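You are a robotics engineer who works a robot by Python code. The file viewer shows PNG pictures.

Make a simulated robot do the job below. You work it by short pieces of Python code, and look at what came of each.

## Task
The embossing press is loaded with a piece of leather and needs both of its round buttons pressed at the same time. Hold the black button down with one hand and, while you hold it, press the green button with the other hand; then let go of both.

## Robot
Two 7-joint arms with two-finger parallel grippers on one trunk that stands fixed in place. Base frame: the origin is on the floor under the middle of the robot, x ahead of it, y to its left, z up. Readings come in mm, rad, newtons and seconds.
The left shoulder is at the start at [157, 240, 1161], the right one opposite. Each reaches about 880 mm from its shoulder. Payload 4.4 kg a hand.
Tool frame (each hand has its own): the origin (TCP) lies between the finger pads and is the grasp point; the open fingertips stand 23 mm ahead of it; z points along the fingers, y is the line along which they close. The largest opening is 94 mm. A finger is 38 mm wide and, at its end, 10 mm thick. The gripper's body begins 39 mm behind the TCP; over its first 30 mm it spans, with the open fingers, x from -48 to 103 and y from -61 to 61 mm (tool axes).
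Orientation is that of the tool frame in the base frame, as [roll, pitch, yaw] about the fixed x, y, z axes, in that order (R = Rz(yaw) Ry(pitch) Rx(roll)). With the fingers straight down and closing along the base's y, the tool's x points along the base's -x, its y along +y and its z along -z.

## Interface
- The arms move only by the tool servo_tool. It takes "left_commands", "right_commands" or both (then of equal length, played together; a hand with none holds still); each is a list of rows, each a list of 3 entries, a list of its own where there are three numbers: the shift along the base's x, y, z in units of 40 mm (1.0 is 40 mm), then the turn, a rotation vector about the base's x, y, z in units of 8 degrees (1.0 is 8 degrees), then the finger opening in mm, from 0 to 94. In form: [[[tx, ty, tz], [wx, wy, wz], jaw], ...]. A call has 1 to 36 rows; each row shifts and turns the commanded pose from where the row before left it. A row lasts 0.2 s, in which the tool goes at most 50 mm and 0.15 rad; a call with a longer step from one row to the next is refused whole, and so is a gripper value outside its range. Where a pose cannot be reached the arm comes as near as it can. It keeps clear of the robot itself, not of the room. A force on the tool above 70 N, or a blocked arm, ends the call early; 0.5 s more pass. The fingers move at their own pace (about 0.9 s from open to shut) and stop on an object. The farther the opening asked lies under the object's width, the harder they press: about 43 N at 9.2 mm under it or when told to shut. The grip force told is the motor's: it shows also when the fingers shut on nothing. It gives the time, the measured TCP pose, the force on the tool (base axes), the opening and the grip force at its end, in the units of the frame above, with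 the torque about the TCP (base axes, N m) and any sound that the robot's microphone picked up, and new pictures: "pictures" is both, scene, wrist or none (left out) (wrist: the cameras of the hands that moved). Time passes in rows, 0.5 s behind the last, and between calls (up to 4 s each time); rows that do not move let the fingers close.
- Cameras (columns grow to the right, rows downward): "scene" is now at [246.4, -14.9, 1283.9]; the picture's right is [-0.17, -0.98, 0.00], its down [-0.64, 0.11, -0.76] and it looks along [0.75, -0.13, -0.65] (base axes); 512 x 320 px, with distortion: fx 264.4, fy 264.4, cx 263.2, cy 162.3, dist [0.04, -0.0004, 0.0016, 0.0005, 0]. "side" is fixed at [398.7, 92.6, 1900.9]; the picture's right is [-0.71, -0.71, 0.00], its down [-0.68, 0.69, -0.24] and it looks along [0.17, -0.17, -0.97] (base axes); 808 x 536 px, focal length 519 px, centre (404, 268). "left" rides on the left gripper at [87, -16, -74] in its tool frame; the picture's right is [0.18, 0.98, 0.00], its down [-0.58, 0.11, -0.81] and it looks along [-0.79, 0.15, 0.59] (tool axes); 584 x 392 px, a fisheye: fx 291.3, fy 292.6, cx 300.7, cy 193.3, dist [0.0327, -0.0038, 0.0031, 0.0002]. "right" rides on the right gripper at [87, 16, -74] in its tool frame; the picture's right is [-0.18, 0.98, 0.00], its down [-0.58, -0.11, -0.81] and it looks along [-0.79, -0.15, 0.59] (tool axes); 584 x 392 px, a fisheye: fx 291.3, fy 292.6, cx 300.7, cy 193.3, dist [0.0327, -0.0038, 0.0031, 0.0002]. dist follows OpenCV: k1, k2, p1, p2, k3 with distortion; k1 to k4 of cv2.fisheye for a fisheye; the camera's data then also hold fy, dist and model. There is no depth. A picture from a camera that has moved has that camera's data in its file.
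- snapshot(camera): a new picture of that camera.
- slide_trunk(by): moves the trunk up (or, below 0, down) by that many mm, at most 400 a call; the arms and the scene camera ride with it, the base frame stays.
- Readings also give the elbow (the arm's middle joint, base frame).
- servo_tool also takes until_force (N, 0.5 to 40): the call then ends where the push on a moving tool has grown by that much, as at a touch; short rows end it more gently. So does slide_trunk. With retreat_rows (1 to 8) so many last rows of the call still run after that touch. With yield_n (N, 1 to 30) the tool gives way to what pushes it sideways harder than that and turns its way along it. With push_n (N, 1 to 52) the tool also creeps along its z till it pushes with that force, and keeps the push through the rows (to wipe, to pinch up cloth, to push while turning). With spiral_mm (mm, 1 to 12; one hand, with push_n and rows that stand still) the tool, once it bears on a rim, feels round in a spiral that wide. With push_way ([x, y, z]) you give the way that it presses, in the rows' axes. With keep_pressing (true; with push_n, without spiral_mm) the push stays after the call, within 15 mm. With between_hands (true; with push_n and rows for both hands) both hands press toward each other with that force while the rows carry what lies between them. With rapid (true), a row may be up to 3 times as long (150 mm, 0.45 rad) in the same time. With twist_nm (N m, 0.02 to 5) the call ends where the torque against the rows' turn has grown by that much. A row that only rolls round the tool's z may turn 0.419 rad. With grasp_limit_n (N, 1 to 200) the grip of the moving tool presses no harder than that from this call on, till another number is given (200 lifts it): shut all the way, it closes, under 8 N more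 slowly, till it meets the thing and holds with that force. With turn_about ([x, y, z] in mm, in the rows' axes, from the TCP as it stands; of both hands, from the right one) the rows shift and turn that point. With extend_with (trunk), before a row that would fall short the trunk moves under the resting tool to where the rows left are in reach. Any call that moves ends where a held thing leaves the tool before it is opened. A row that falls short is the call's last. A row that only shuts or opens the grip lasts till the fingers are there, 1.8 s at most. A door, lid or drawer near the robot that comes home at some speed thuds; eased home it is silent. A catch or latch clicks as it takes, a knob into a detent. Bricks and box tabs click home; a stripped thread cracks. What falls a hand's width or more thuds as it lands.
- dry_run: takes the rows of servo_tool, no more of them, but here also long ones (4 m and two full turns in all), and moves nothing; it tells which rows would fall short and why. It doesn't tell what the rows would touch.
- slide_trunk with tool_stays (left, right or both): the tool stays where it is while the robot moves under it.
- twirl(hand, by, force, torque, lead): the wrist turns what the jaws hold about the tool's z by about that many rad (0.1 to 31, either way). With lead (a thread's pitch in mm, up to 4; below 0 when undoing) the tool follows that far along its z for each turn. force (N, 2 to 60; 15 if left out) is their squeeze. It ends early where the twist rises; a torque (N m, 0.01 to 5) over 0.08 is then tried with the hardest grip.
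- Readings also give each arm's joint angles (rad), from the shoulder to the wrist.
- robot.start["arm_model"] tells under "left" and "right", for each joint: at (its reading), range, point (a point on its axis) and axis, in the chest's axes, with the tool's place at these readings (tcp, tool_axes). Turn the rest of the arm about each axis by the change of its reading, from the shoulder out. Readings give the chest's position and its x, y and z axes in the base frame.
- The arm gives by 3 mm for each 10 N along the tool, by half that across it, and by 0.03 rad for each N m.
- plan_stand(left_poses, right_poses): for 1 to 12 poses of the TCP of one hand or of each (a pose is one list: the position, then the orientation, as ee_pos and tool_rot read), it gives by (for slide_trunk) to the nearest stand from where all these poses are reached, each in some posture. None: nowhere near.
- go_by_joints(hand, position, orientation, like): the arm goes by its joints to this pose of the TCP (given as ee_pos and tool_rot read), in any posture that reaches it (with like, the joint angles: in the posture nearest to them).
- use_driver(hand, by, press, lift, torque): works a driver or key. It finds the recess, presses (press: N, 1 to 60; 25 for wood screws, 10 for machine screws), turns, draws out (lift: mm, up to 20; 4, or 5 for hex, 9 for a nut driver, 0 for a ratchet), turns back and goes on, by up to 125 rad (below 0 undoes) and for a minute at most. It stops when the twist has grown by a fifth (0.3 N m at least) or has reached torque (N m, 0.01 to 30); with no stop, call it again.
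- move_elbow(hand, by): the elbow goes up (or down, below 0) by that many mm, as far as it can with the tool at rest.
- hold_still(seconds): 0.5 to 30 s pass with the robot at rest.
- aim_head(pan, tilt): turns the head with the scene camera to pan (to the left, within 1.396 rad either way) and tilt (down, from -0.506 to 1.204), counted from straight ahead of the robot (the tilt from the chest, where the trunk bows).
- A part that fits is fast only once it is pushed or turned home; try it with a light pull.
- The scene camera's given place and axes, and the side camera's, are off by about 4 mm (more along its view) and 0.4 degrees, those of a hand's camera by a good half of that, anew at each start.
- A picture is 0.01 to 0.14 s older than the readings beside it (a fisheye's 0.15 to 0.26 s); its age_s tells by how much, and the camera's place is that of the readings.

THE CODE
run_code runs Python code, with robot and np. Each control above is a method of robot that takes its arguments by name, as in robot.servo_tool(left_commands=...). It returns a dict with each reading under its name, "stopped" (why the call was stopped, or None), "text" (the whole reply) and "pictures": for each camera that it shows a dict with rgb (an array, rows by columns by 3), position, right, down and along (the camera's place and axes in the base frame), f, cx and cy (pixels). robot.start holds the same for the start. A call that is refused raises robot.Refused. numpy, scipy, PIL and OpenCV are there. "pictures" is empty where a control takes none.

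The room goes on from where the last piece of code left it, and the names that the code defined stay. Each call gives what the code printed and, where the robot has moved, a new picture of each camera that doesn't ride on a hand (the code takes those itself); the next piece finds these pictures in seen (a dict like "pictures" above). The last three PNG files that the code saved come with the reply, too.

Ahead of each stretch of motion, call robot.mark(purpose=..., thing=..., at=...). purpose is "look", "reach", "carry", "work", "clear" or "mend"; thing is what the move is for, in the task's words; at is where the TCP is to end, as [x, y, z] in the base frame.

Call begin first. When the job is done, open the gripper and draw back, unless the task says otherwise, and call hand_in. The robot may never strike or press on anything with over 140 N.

Request:
begin()

```text
The code runs in /workdir/runs/start0.
clock: 0.0
left_ee_pos: [593.9, 284.7, 1140.6]
left_tool_rot: [3.14, 0.001, 3.141]
left_force: [-0.2, 0.3, 0.2]
left_torque: [-0.01, 0.0, -0.01]
left_width: 94.0
left_gripper_force: 0.1
left_joint angles: [1.36, 1.251, -0.518, 1.932, 1.677, -2.011, 0.99]
left_elbow: [394.0, 526.8, 1150.6]
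right_ee_pos: [493.6, -190.8, 1145.2]
right_tool_rot: [-3.142, 0.002, -3.141]
right_force: [0.0, 0.0, 0.4]
right_torque: [-0.01, -0.02, 0.02]
right_width: 94.1
right_gripper_force: 0.1
right_joint angles: [1.47, 1.159, -0.559, 2.25, -1.283, 1.988, -1.682]
right_elbow: [427.5, -497.5, 1157.1]
trunk travel left (down, up): [-166.0, 222.0]
chest position: [110.8, -0.4, 1158.5]
chest axes: [[0.9489, 0.0, -0.3155], [0.0, 1.0, 0.0], [0.3155, 0.0, 0.9489]]
head pan, tilt: [-0.175, 0.702]
at 0 s; pictures: scene, side
```

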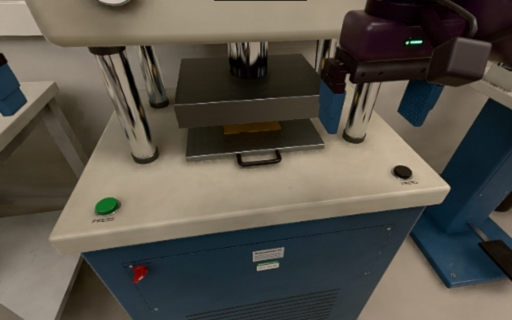

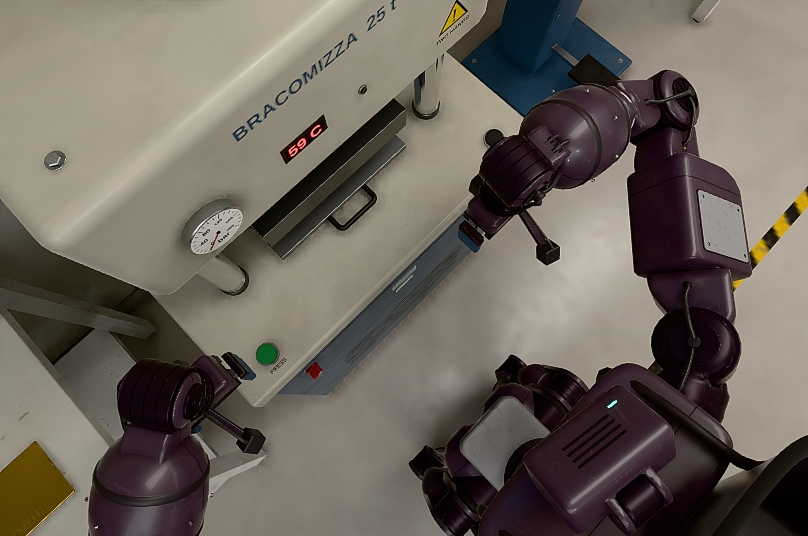

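```python
import cv2, json
from PIL import Image
print(robot.start.keys())
P={}
for c in ['scene','side','left','right']:
    r=robot.snapshot(camera=c)
    P[c]=r['pictures'][c]
    print(c,{k:v for k,v in P[c].items() if k!='rgb'})
print(robot.start['arm_model'])
Image.fromarray(P['left']['rgb']).resize((1168,784),Image.LANCZOS).save('left0.png')
Image.fromarray(P['right']['rgb']).resize((1168,784),Image.LANCZOS).save('right0.png')
Image.fromarray(P['scene']['rgb']).resize((1536,960),Image.LANCZOS).save('scene0.png')
```

```text
dict_keys(['stopped', 'text', 'clock', 'left_ee_pos', 'left_tool_rot', 'left_force', 'left_torque', 'left_width', 'left_gripper_force', 'left_joint angles', 'left_elbow', 'right_ee_pos', 'right_tool_rot', 'right_force', 'right_torque', 'right_width', 'right_gripper_force', 'right_joint angles', 'right_elbow', 'trunk travel left (down, up)', 'chest position', 'chest axes', 'head pan, tilt', 'pictures', 'arm_model'])
scene {'position': array([ 246.4,  -14.9, 1283.9]), 'right': array([-0.1728, -0.985 ,  0.    ]), 'down': array([-0.6353,  0.1115, -0.7642]), 'along': array([ 0.7527, -0.1321, -0.645 ]), 'f': 264.4, 'cx': 263.2, 'cy': 162.3, 'fy': 264.4, 'dist': array([ 0.04  , -0.0004,  0.0016,  0.0005,  0.    ]), 'model': 'radial', 'age_s': 0.12}
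side {'position': array([ 398.7,   92.6, 1900.9]), 'right': array([-0.7088, -0.7054,  0.    ]), 'down': array([-0.6844,  0.6877, -0.2424]), 'along': array([ 0.171 , -0.1718, -0.9702]), 'f': 518.9, 'cx': 404.0, 'cy': 268.0, 'age_s': 0.13}
left {'position': array([ 506.2,  268.9, 1213.1]), 'right': array([-1.836e-01,  9.829e-01,  3.000e-04]), 'down': array([0.582 , 0.1085, 0.8059]), 'along': array([ 0.7922,  0.1481, -0.592 ]), 'f': 291.3, 'cx': 300.7, 'cy': 193.3, 'fy': 292.6, 'dist': array([ 0.0327, -0.0038,  0.0031,  0.0002]), 'model': 'fisheye', 'age_s': 0.235}
right {'position': array([ 407. , -174.8, 1219.1]), 'right': array([0.184 , 0.9829, 0.0024]), 'down': array([ 0.5805, -0.1106,  0.8067]), 'along': array([ 0.7932, -0.1471, -0.591 ]), 'f': 291.3, 'cx': 300.7, 'cy': 193.3, 'fy': 292.6, 'dist': array([ 0.0327, -0.0038,  0.0031,  0.0002]), 'model': 'fisheye', 'age_s': 0.199}
{'left': {'at': [1.36048, 1.2521, -0.51784, 1.9326, 1.67779, -2.0101, 0.98943], 'range': [[-1.15192, 2.96706], [-0.40143, 2.56563], [-2.56563, 2.56563], [0.03491, 2.51327], [-2.86234, 2.86234], [-2.00713, 2.00713], [-3.00197, 3.00197]], 'point': [[20.0, 170.8, 0.0], [41.4, 239.7, 16.5], [105.1, 331.1, 30.6], [272.0, 528.6, 83.8], [332.6, 463.5, 156.8], [412.0, 285.8, 288.5], [429.3, 285.8, 236.3]], 'axis': [[0.0, -0.9553, -0.2955], [0.2088, -0.289, 0.9343], [-0.5671, -0.8141, -0.1251], [0.5889, -0.2947, -0.7526], [-0.3378, 0.7562, -0.5604], [-0.7929, -0.5494, -0.2634], [-0.3153, 0.0001, 0.949]], 'slides': [False, False, False, False, False, False, False], 'tcp': [463.0, 285.8, 134.7], 'tool_axes': [[-0.949, -0.0003, -0.3153], [-0.0003, 1.0, -0.0002], [0.3153, -0.0001, -0.949]]}, 'right': {'at': [1.46974, 1.15855, -0.5592, 2.24973, -1.28299, 1.98776, -1.6825], 'range': [[-1.15192, 2.96706], [-0.40143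, 2.56563], [-2.56563, 2.56563], [0.03491, 2.51327], [-2.86234, 2.86234], [-2.00713, 2.00713], [-3.00197, 3.00197]], 'point': [[20.0, -170.8, 0.0], [41.7, -239.0, 18.8], [114.8, -322.4, 36.8], [300.6, -499.0, 100.0], [322.8, -405.5, 163.2], [315.6, -191.9, 261.0], [332.9, -192.0, 208.8]], 'axis': [[0.0, -0.9553, 0.2955], [-0.101, -0.294, -0.9505], [0.6502, -0.7426, 0.1606], [-0.5848, -0.3542, 0.7298], [-0.0308, 0.9087, 0.4163], [-0.9433, 0.1114, -0.3128], [0.3148, -0.0002, -0.9492]], 'slides': [False, False, False, False, False, False, False], 'tcp': [366.6, -192.0, 107.3], 'tool_axes': [[-0.9492, -0.0001, -0.3148], [0.0, 1.0, -0.0002], [0.3148, -0.0002, -0.9492]]}}
at 0 s; pictures: left0.png, right0.png, scene0.png
```

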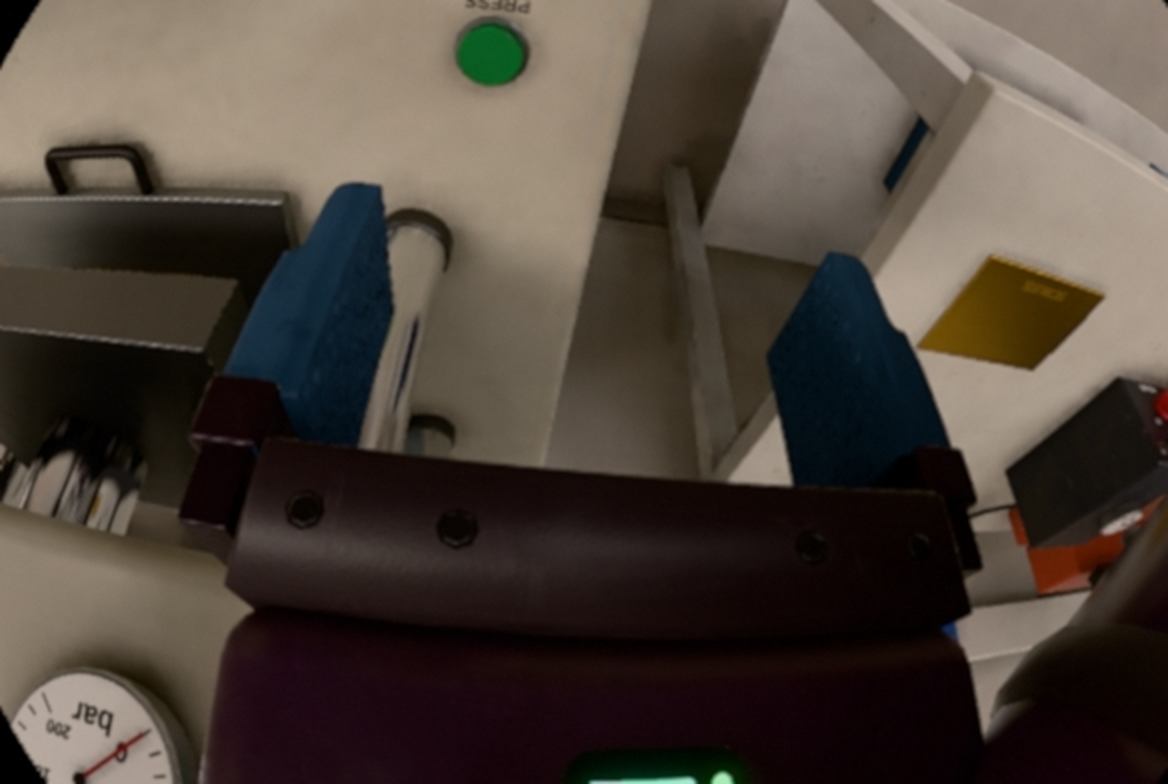

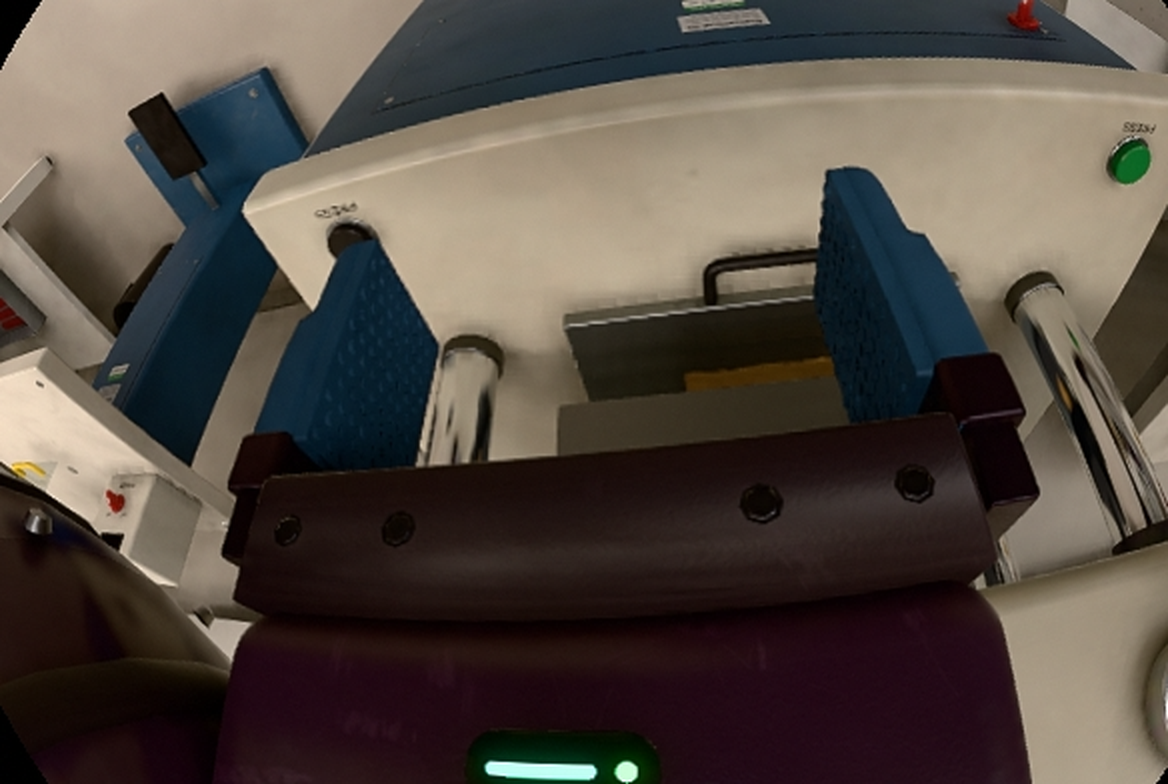

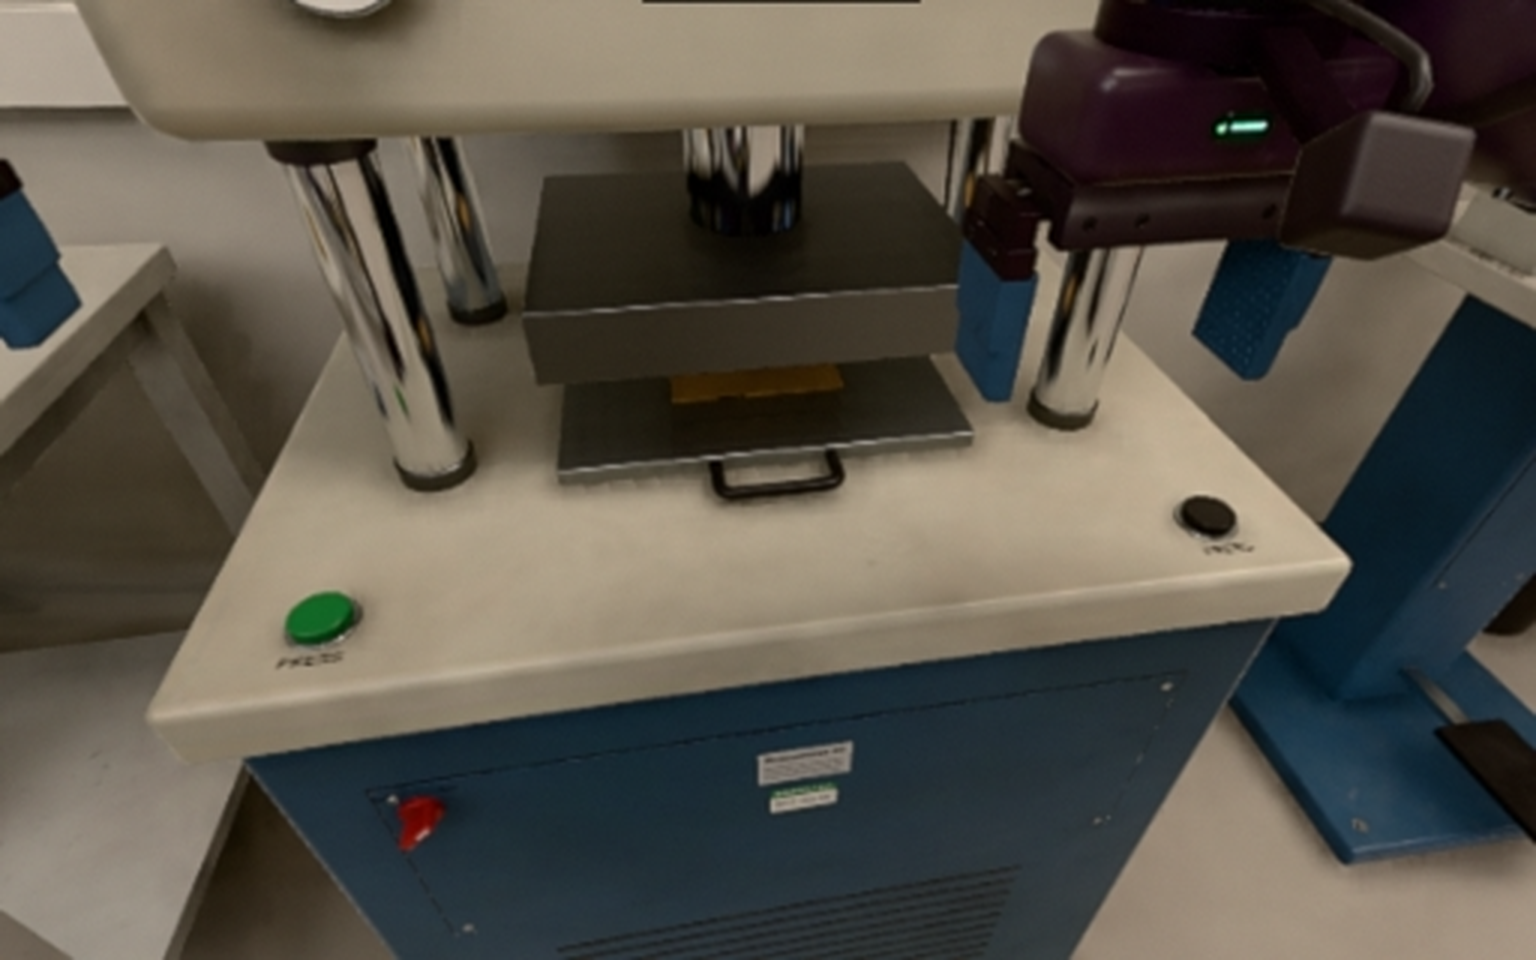

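```python
def ray(p,u,v):
    f=p['f']; fy=p.get('fy',f)
    K=np.array([[f,0,p['cx']],[0,fy,p['cy']],[0,0,1.]])
    pt=np.array([[[u,v]]],float)
    m=p.get('model')
    if m=='fisheye':
        x,y=cv2.fisheye.undistortPoints(pt,K,np.array(p['dist']))[0,0]
    elif m=='radial':
        x,y=cv2.undistortPoints(pt,K,np.array(p['dist']))[0,0]
    else:
        x,y=(u-p['cx'])/f,(v-p['cy'])/fy
    d=x*np.array(p['right'])+y*np.array(p['down'])+np.array(p['along'])
    return np.array(p['position'],float),d/np.linalg.norm(d)
def proj(p,X):
    f=p['f']; fy=p.get('fy',f)
    K=np.array([[f,0,p['cx']],[0,fy,p['cy']],[0,0,1.]])
    d=np.array(X,float)-p['position']
    c=np.array([d@p['right'],d@p['down'],d@p['along']])
    m=p.get('model')
    if m=='fisheye':
        return cv2.fisheye.projectPoints(c.reshape(1,1,3),np.zeros(3),np.zeros(3),K,np.array(p['dist']))[0].ravel()
    D=np.array(p['dist']) if m=='radial' else np.zeros(5)
    return cv2.projectPoints(c.reshape(1,1,3),np.zeros(3),np.zeros(3),K,D)[0].ravel()
def tri(rays):
    A=np.zeros((3,3));b=np.zeros(3)
    for o,d in rays:
        M=np.eye(3)-np.outer(d,d);A+=M;b+=M@o
    X=np.linalg.solve(A,b)
    return X,[float(np.linalg.norm(np.cross(X-o,d))) for o,d in rays]
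def onz(p,u,v,z):
    o,d=ray(p,u,v); return o+d*(z-o[2])/d[2]
def crop(p,u,v,h=24,s=8,g=0.7):
    im=p['rgb']; im=np.pad(im,((h,h),(h,h),(0,0)))
    c=im[v:v+2*h,u:u+2*h]
    c=(255*(c/255.)**g).astype(np.uint8)
    return np.array(Image.fromarray(c).resize((2*h*s,2*h*s),Image.BICUBIC))
rowA=np.hstack([crop(P['scene'],107,205),crop(P['side'],267,354),crop(P['left'],246,27),crop(P['right'],560,80)])
rowB=np.hstack([crop(P['scene'],402,172),crop(P['side'],493,137),crop(P['right'],175,120),crop(P['side'],362,90)])
Image.fromarray(np.vstack([rowA,rowB])).save('crops.png')
Image.fromarray(P['side']['rgb']).resize((1616,1072),Image.LANCZOS).save('side0.png')
G={}
for c,(u,v) in dict(scene=(107,205),side=(267,354),left=(246,27),right=(565,80)).items():
    im=P[c]['rgb'].astype(int)
    m=(im[...,1]>im[...,0]+30)&(im[...,1]>im[...,2]+15)
    ys,xs=np.nonzero(m); k=(abs(xs-u)<25)&(abs(ys-v)<25)
    G[c]=(xs[k].mean(),ys[k].mean()); print(c,G[c],k.sum())
print(tri([ray(P[c],*G[c]) for c in G]))
```

```text
scene (np.float64(106.04029304029304), np.float64(205.45054945054946)) 273
side (np.float64(266.2634730538922), np.float64(353.55988023952096)) 334
left (np.float64(244.8643852978454), np.float64(26.94296577946768)) 789
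right (np.float64(565.2715231788079), np.float64(81.04304635761589)) 302
(array([646.84627123, 227.48410109, 874.56663559]), [4.0150202889220346, 4.502973826457872, 0.7372073296055859, 1.9749146272978173])
at 0 s; pictures: crops.png, side0.png
```

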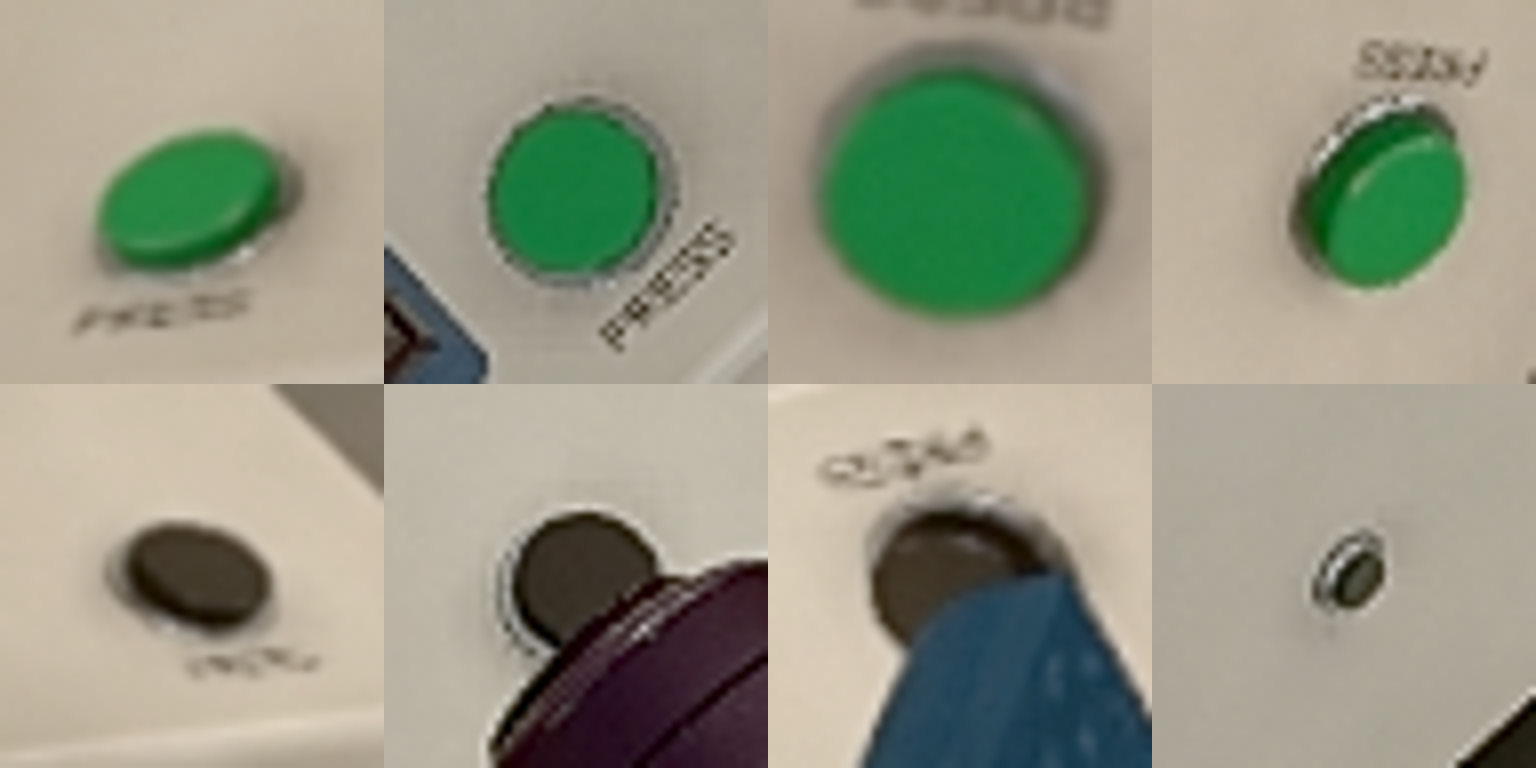

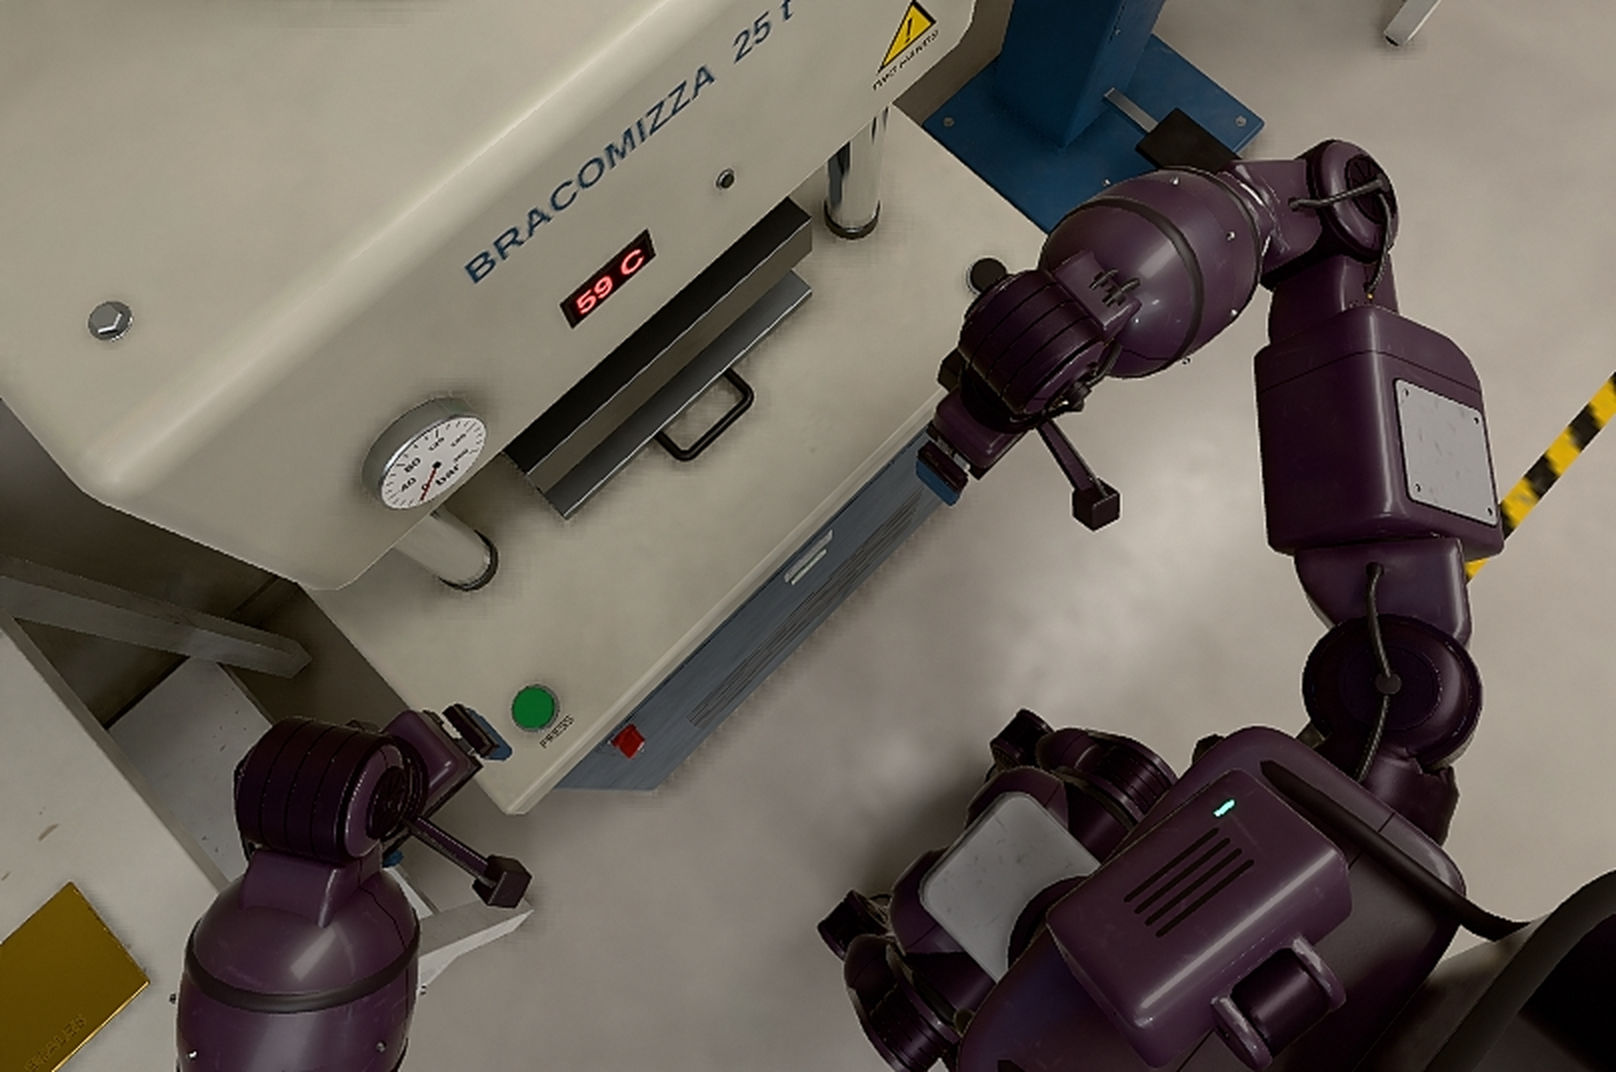

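```python
def c2p(u0,v0,cx,cy,h=24,s=8): return (u0-h+cx/s-0.5, v0-h+cy/s-0.5)
g=dict(scene=c2p(107,205,187,192),side=c2p(267,354,572-384,191),left=c2p(246,27,953-768,198),right=c2p(560,80,1397-1152,211))
b=dict(scene=c2p(402,172,202,571-384),side=c2p(493,137,587-384,581-384),right=c2p(175,120,955-768,598-384))
Gp,e=tri([ray(P[c],*g[c]) for c in g]);print(Gp,e)
print('hand cams',tri([ray(P[c],*g[c]) for c in ['left','right']]))
Bp,e=tri([ray(P[c],*b[c]) for c in b]);print(Bp,e)
for c in g: print('g',c,onz(P[c],*g[c],877))
for c in b: print('b',c,onz(P[c],*b[c],877))
# crown
print('gauge',tri([ray(P['side'],437/2,465/2),ray(P['left'],80/2,778/2)]))
print('table FL corner',tri([ray(P['side'],512/2,808/2),ray(P['scene'],152/3,712/3)]))
print('table FR corner',tri([ray(P['right'],246/2,208/2),ray(P['scene'],1347/3,562/3)]))
print('crown low left',tri([ray(P['side'],340/2,588/2),ray(P['scene'],175/3,135/3)]))
print('display BL',tri([ray(P['side'],573/2,328/2),ray(P['scene'],643/3,2/3)]))
print('display BR',tri([ray(P['side'],655/2,256/2),ray(P['scene'],920/3,2/3)]))
print('col L',onz(P['scene'],436/3,470/3,865),'col R',onz(P['scene'],1062/3,412/3,865))
print('tray',onz(P['scene'],560/3,472/3,880),onz(P['scene'],972/3,434/3,880))
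```

```text
[646.70467837 227.2745022  877.0812254 ] [3.671402536508826, 4.567277591865236, 1.084889134318388, 1.9137305723242053]
hand cams (array([646.53872551, 228.14111354, 874.91713742]), [0.5194006282918211, 0.5194006282919006])
[ 656.8184689  -436.86984968  855.17117466] [9.057409367437591, 8.734272022918395, 0.9258463500108762]
g scene [647.83681886 231.5563473  877.        ]
g side [648.97606428 223.31091231 877.        ]
g left [646.2229549  228.26779188 877.        ]
g right [644.48358638 225.56231384 877.        ]
b scene [ 637.05931066 -405.52217314  877.        ]
b side [ 647.44946008 -433.87401745  877.        ]
b right [ 642.71105516 -422.0119649   877.        ]
gauge (array([ 721.21761504,  116.89391962, 1250.74202155]), [1.9211956606559852, 1.92119566065599])
table FL corner (array([589.03825583, 302.7815924 , 875.24900807]), [2.917196472125406, 2.917196472125476])
table FR corner (array([ 607.85858041, -523.93756203,  833.39752466]), [4.274983054718931, 4.2749830547187315])
crown low left (array([ 749.23467554,  230.42700703, 1147.28037426]), [0.9546687394518073, 0.9546687394518517])
display BL (array([ 753.24229928,  -22.10743995, 1203.95604247]), [1.3325509603541243, 1.332550960354117])
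display BR (array([ 747.88645369, -139.67035924, 1198.17015322]), [36.093693485914656, 36.093693485914685])
col L [808.06117668 186.02771029 865.        ] col R [ 797.19687628 -365.12487899  865.        ]
tray [768.13826876  81.24468722 880.        ] [ 759.96946252 -263.38507785  880.        ]
at 0 s; pictures: none, as the robot has not moved
```

```python
L0=np.array(robot.start['left_ee_pos']);R0=np.array(robot.start['right_ee_pos'])
def ease(n):
    t=np.linspace(0,1,n+1); return np.diff(3*t**2-2*t**3)
def rows(d,n,jaw):
    js=jaw if hasattr(jaw,'__len__') else [jaw]*n
    return [[(np.array(d)*w/40).tolist(),[0,0,0],float(j)] for w,j in zip(ease(n),js)]
La=np.array([646.5,228,950]);Ra=np.array([644,-422,950])
n=13
lr=rows(La-L0,n,0);rr=rows(Ra-R0,n,0)
dn=[[[0,0,-35/40],[0,0,0],0]]*2
r=robot.dry_run(left_commands=lr+dn,right_commands=rr+dn);print(r['text'])
```

```text
every row is in reach
at 0 s; pictures: scene, side
```

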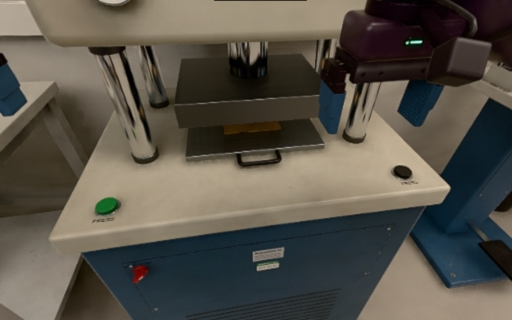

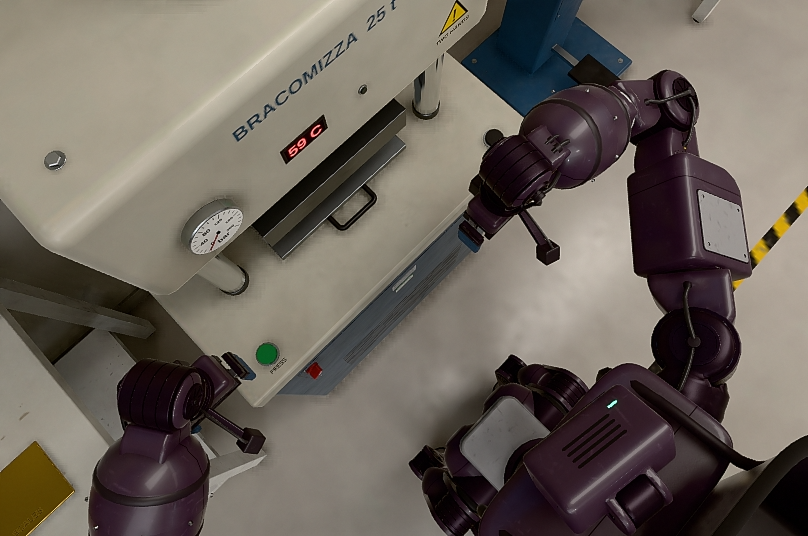

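```python
robot.mark(purpose="reach",thing="black button (right hand) and green button (left hand)",at=Ra.tolist())
r=robot.servo_tool(left_commands=lr,right_commands=rr)
print(r['text'])
Q={c:robot.snapshot(camera=c)['pictures'][c] for c in ['left','right']}
for c in Q:
    Image.fromarray(Q[c]['rgb']).resize((1168,784),Image.LANCZOS).save(c+'1.png')
    print(c,Q[c]['position'])
print(proj(Q['left'],[646.5,228,876]),proj(Q['right'],[644,-422,876]))
```

```text
clock: 3.1
left_ee_pos: [647.1, 226.7, 949.2]
left_tool_rot: [3.14, 0.0, 3.141]
left_force: [-0.1, 0.2, 0.2]
left_torque: [0.0, 0.01, -0.01]
left_width: 0.0
left_gripper_force: 33.7
left_joint angles: [1.3, 1.086, -0.904, 1.813, 1.396, -1.646, 0.965]
left_elbow: [427.0, 492.2, 1091.1]
right_ee_pos: [643.8, -423.7, 947.8]
right_tool_rot: [-3.14, 0.0, -3.14]
right_force: [-0.3, -0.1, 0.6]
right_torque: [0.0, 0.01, 0.0]
right_width: 0.0
right_gripper_force: 31.2
right_joint angles: [1.119, 1.419, -0.829, 1.688, -1.623, 1.497, -2.611]
right_elbow: [331.5, -570.5, 1136.6]
left joints allow a turn about the tool's z of: [3.84, -2.094]
right joints allow a turn about the tool's z of: [5.585, -0.349]
trunk travel left (down, up): [-166.0, 222.0]
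chest position: [110.4, -0.4, 1159.0]
chest axes: [[0.9494, 0.0, -0.3139], [0.0, 1.0, 0.0], [0.3139, 0.0, 0.9494]]
head pan, tilt: [-0.175, 0.702]
left [ 558.3  210.5 1022.1]
right [ 558.  -408.6 1022.8]
[302.1324811   80.30162433] [305.19854294  75.74439815]
at 3 s; pictures: scene, side, left1.png, right1.png
```

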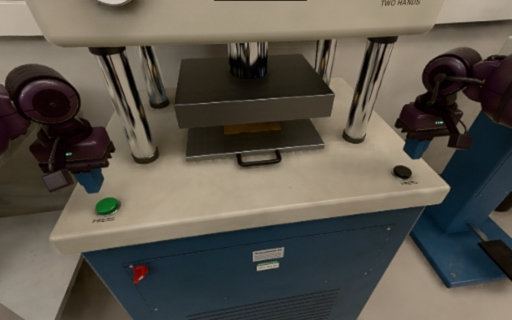

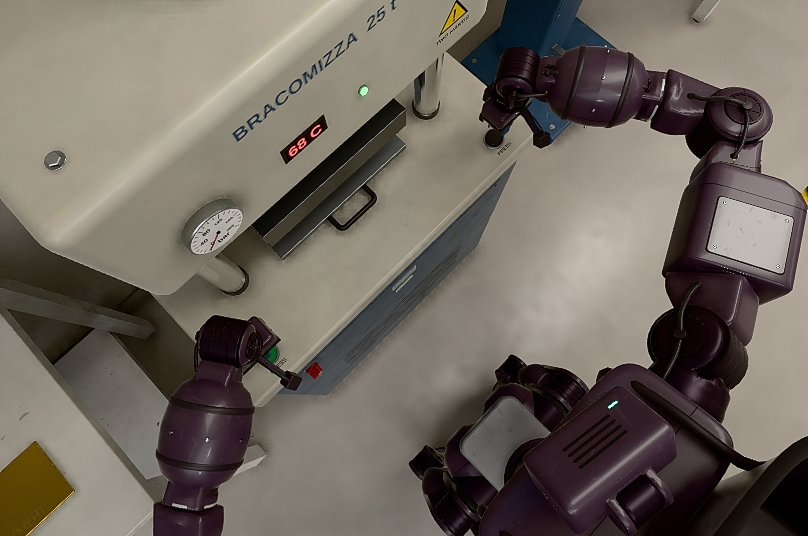

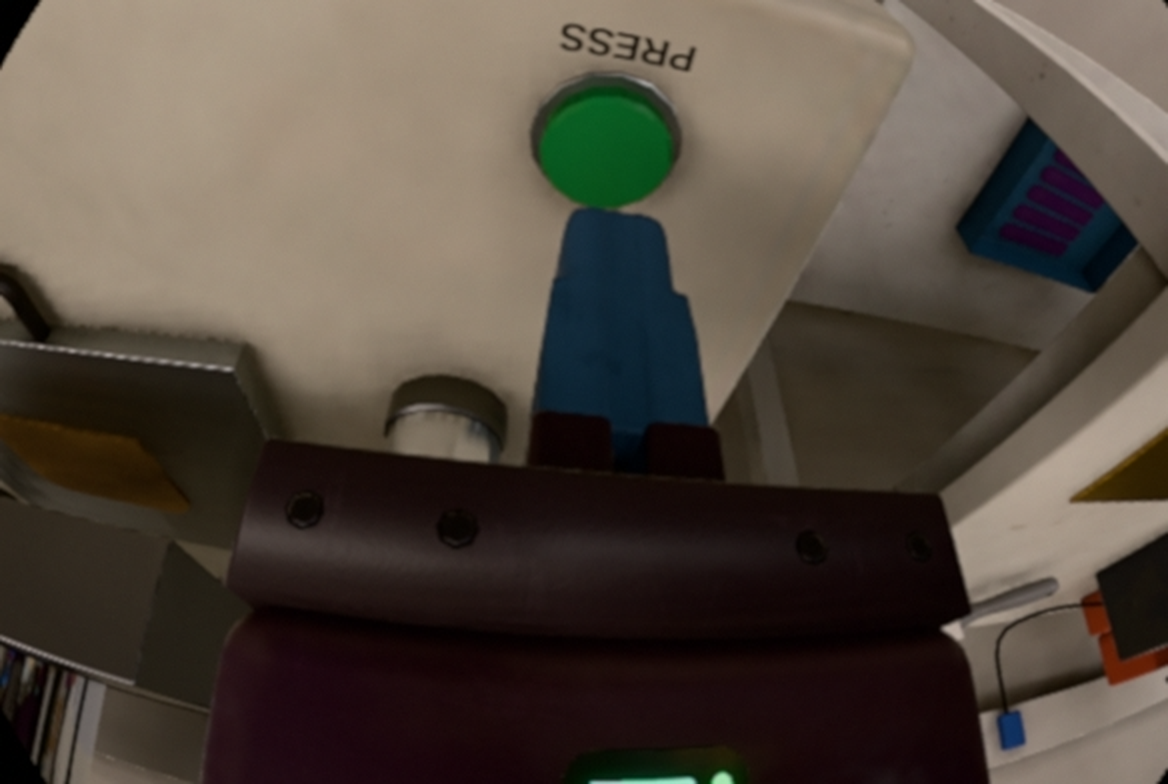

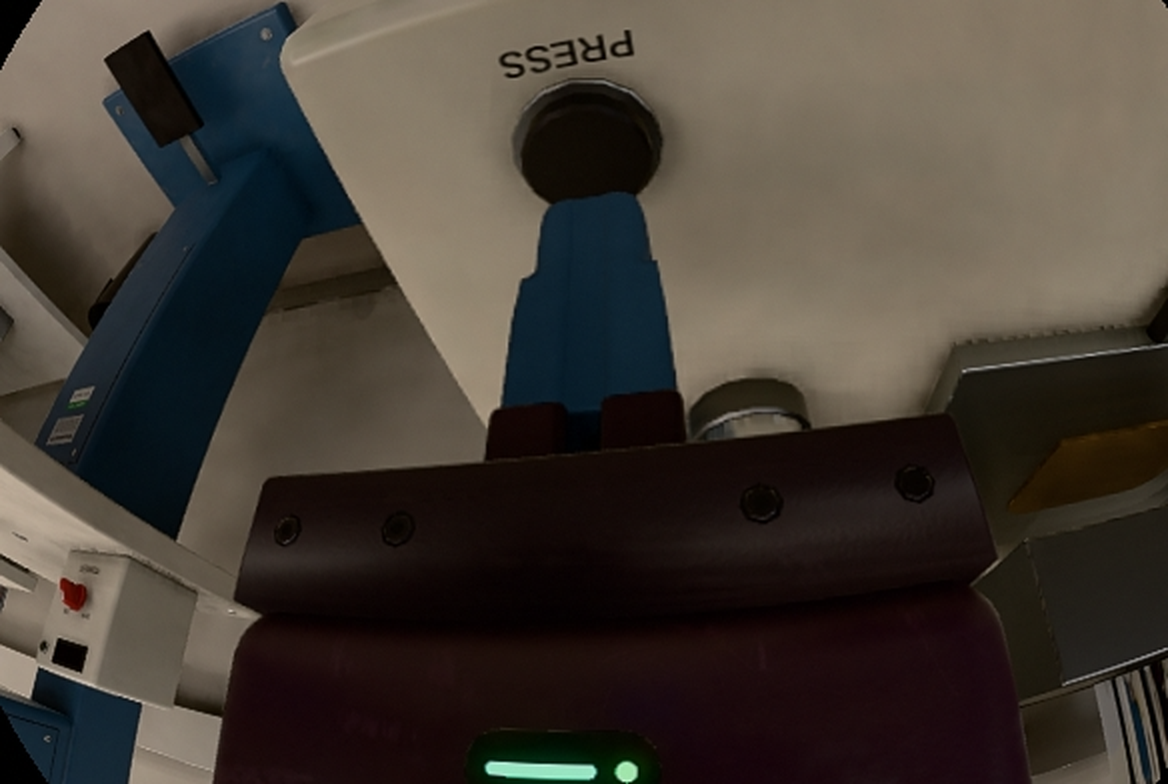

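```python
Image.fromarray(np.hstack([crop(Q['left'],303,75,48,8,0.7),crop(Q['right'],294,75,48,8,0.45)])).save('crops1.png')
g1=(607/2-.5,151/2-.5); b1=(587/2-.5,157/2-.5)
print(tri([ray(Q['left'],*g1),ray(P['left'],*g['left']),ray(P['right'],*g['right'])]))
print(tri([ray(Q['right'],*b1),ray(P['right'],*b['right'])]))
for z in (870,875,880): print(z,onz(Q['left'],*g1,z),onz(Q['right'],*b1,z))
# fingertip check
for c,pos,uv in (('left',r['left_ee_pos'],(618/2,211/2)),('right',r['right_ee_pos'],(591/2,196/2))):
    print(c,pos,onz(Q[c],*uv,pos[2]-23))
print('diam',np.linalg.norm(onz(Q['left'],539/2,150/2,875)-onz(Q['left'],676/2,150/2,875)),np.linalg.norm(onz(Q['right'],520/2,155/2,875)-onz(Q['right'],656/2,155/2,875)))
```

```text
(array([645.85523517, 228.13228979, 874.35751033]), [1.7139192429911492, 1.3609836115815468, 0.4266934728234809])
(array([ 650.76409132, -430.60260053,  865.0740461 ]), [0.1372443914853753, 0.13724439148556156])
870 [646.39864832 228.52643178 870.        ] [ 647.71456837 -429.92645283  870.        ]
875 [643.50257178 227.9338469  875.        ] [ 644.77888224 -429.2285977   875.        ]
880 [640.60649524 227.34126203 880.        ] [ 641.8431961  -428.53074257  880.        ]
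left [647.1, 226.7, 949.2] [627.39103728 226.92693982 926.2       ]
right [643.8, -423.7, 947.8] [ 624.96096926 -423.16054335  924.8       ]
diam 39.02230017743688 39.140010229890436
at 3 s; pictures: crops1.png
```

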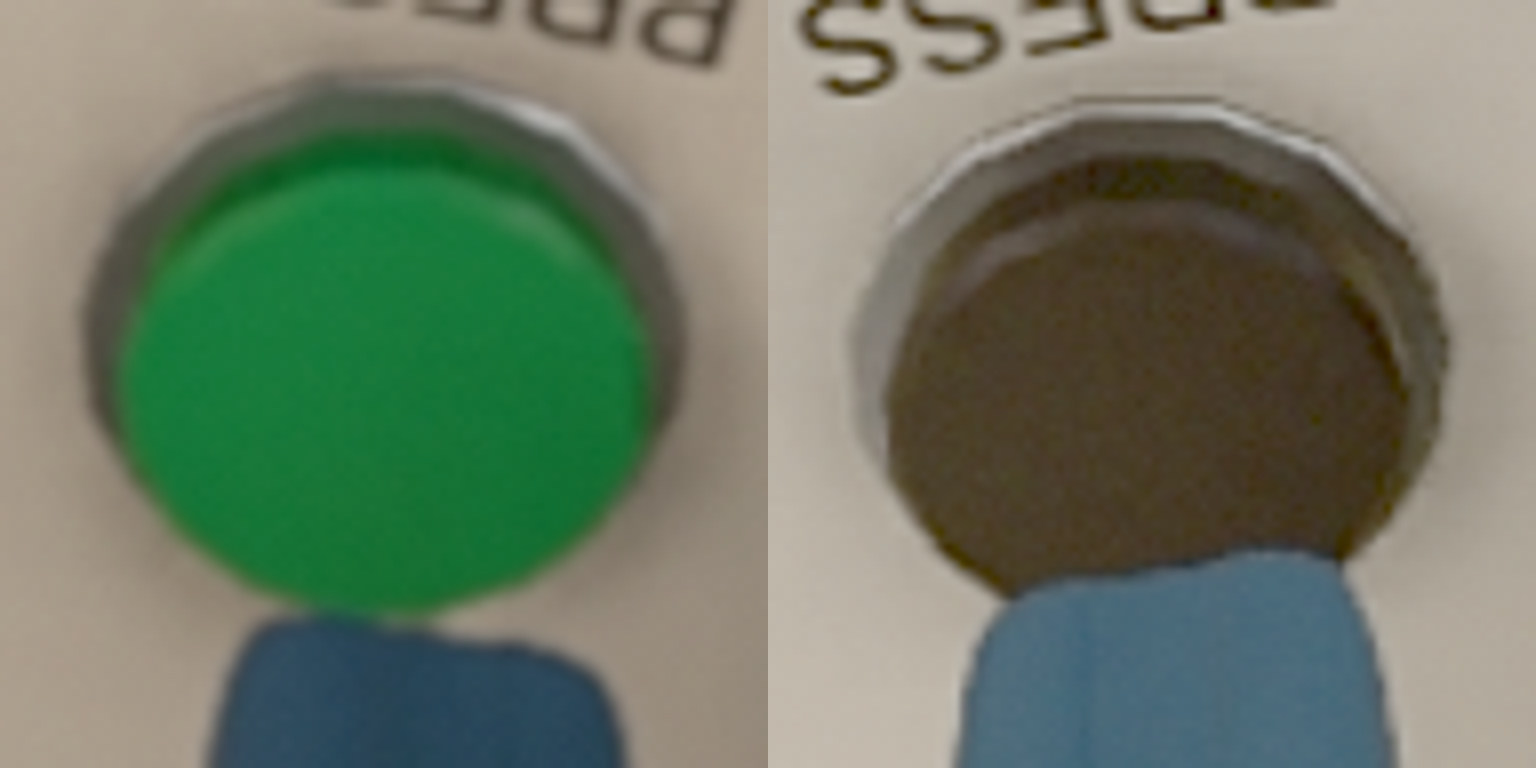

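```python
robot.mark(purpose="work",thing="black button: press and hold down",at=[647,-429.5,889])
cur=np.array(r['right_ee_pos'])
r=robot.servo_tool(right_commands=rows(np.array([647,-429.5,903])-cur,4,0))
print(r['clock'],r['right_ee_pos'],r['right_force'],r['stopped'])
still=[[0,0,0],[0,0,0],0]
r=robot.servo_tool(right_commands=[still]*5,push_n=15,keep_pressing=True,pictures='wrist')
print(r['text'])
im=r['pictures']['right']['rgb']
Image.fromarray((255*(im/255.)**0.6).astype(np.uint8)).resize((1168,784),Image.LANCZOS).save('right2.png')
```

```text
4.3 [645.4, -428.9, 906.5] [-0.4, -0.5, 0.4] None
clock: 5.7
left_ee_pos: [645.9, 227.0, 948.1]
left_tool_rot: [3.14, 0.0, 3.141]
left_force: [-0.6, 0.0, 0.6]
left_mean force: [0.09, 0.04, -0.26]
left_torque: [0.0, -0.02, -0.02]
left_width: 0.0
left_gripper_force: 33.1
left_joint angles: [1.299, 1.082, -0.906, 1.808, 1.395, -1.646, 0.962]
left_elbow: [424.5, 492.8, 1090.9]
right_ee_pos: [645.2, -428.2, 890.3]
right_tool_rot: [-3.138, 0.003, -3.141]
right_force: [-2.1, -1.7, 17.7]
right_mean force: [-1.1, -0.6, 8.51]
right_still pressing with: 15
right_torque: [-0.04, 0.08, -0.03]
right_width: 0.0
right_gripper_force: 31.6
right_joint angles: [1.054, 1.361, -0.864, 1.632, -1.691, 1.408, -2.635]
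right_elbow: [335.8, -566.1, 1113.8]
right joints allow a turn about the tool's z of: [5.585, -0.349]
trunk travel left (down, up): [-166.0, 222.0]
chest position: [110.4, 0.3, 1159.5]
chest axes: [[0.9501, -0.0002, -0.312], [0.0, 1.0, -0.0007], [0.312, 0.0007, 0.9501]]
head pan, tilt: [-0.175, 0.702]
heard: click
at 6 s; pictures: scene, side, right2.png
```

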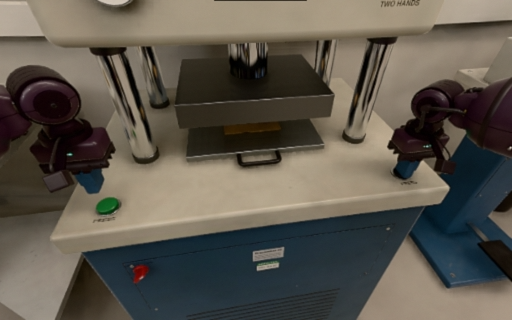

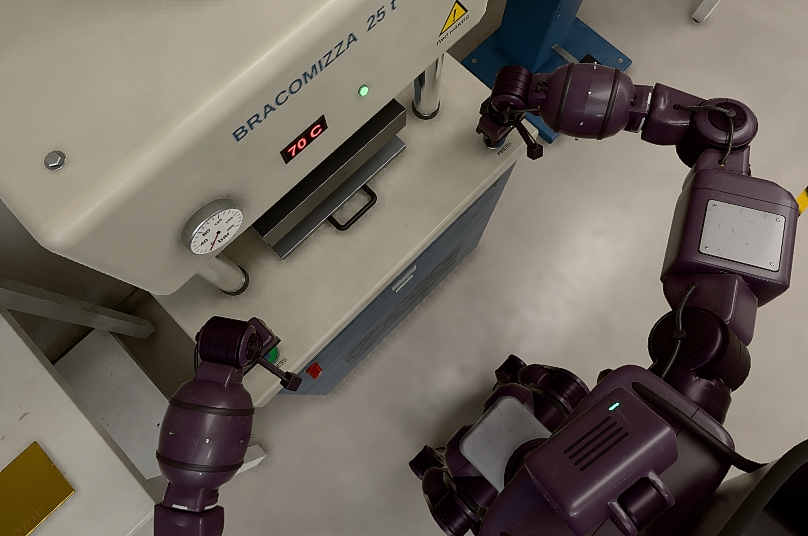

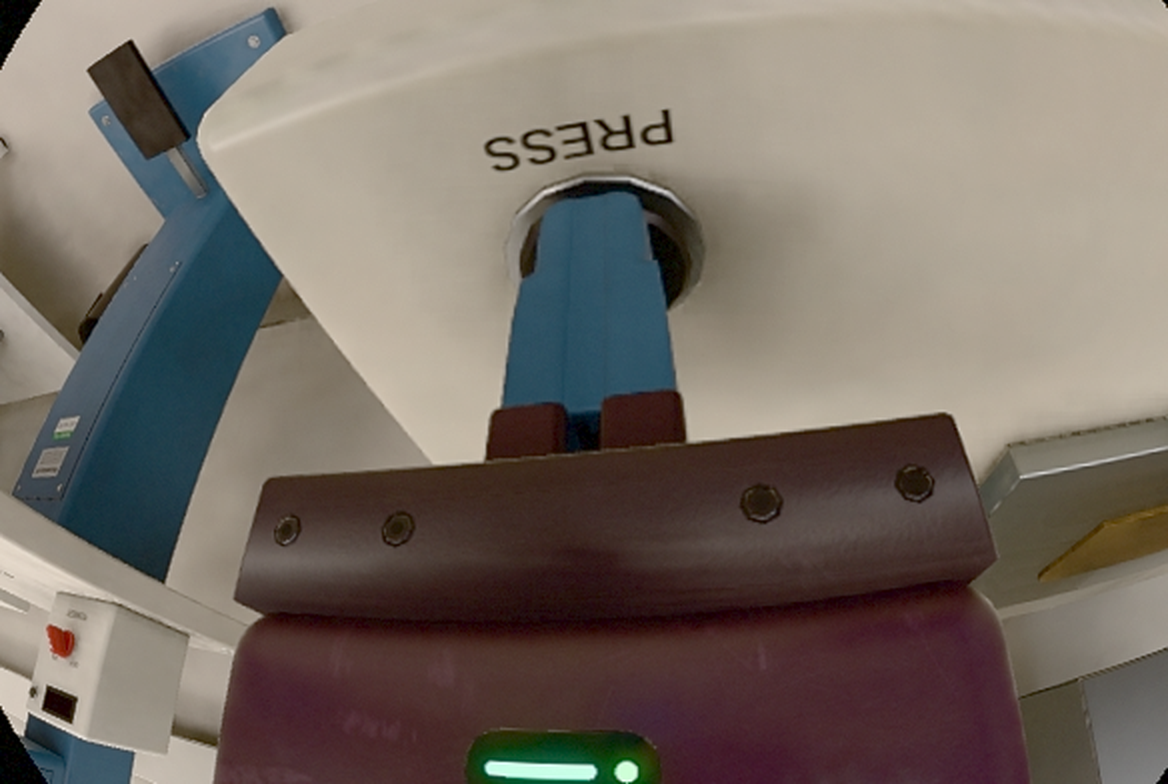

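```python
robot.mark(purpose="work",thing="green button: press while the black button is held",at=[646,228,890])
cur=np.array(r['left_ee_pos'])
r=robot.servo_tool(left_commands=rows(np.array([646,228,904])-cur,4,0))
print(r['clock'],r['left_ee_pos'],r['left_force'],r['right_ee_pos'],r['right_force'],r['stopped'],r.get('heard'))
if r['right_force'][2]>9 and r['right_ee_pos'][2]<891.5:
    r=robot.servo_tool(left_commands=[still]*5,push_n=15,keep_pressing=True,pictures='wrist')
    im=r['pictures']['left']['rgb']
    Image.fromarray((255*(im/255.)**0.6).astype(np.uint8)).resize((1168,784),Image.LANCZOS).save('left2.png')
print(r['text'])
```

```text
7.6 [646.9, 229.8, 904.5] [-0.1, -0.8, -0.2] [645.2, -428.2, 890.3] [-2.9, -1.2, 15.1] None None
clock: 8.8
left_ee_pos: [646.6, 229.0, 890.2]
left_tool_rot: [3.14, 0.003, 3.139]
left_force: [-3.8, 0.9, 16.3]
left_mean force: [-1.46, 0.53, 5.42]
left_still pressing with: 15
left_torque: [0.04, 0.1, -0.01]
left_width: 0.0
left_gripper_force: 33.3
left_joint angles: [1.237, 1.049, -0.963, 1.765, 1.316, -1.552, 0.937]
left_elbow: [422.8, 488.3, 1068.1]
right_ee_pos: [645.2, -428.3, 890.3]
right_tool_rot: [-3.139, 0.005, -3.141]
right_force: [1.1, -0.5, 16.5]
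right_mean force: [-0.85, -0.86, 13.72]
right_still pressing with: 15
right_torque: [-0.01, 0.05, -0.01]
right_width: 0.0
right_gripper_force: 31.4
right_joint angles: [1.056, 1.36, -0.864, 1.63, -1.693, 1.407, -2.635]
right_elbow: [336.3, -566.2, 1111.3]
left joints allow a turn about the tool's z of: [3.84, -2.094]
trunk travel left (down, up): [-166.0, 222.0]
chest position: [109.5, 0.1, 1159.3]
chest axes: [[0.9503, -0.0001, -0.3114], [0.0, 1.0, -0.0004], [0.3114, 0.0003, 0.9503]]
head pan, tilt: [-0.175, 0.702]
heard: click
at 9 s; pictures: scene, side, left2.png
```

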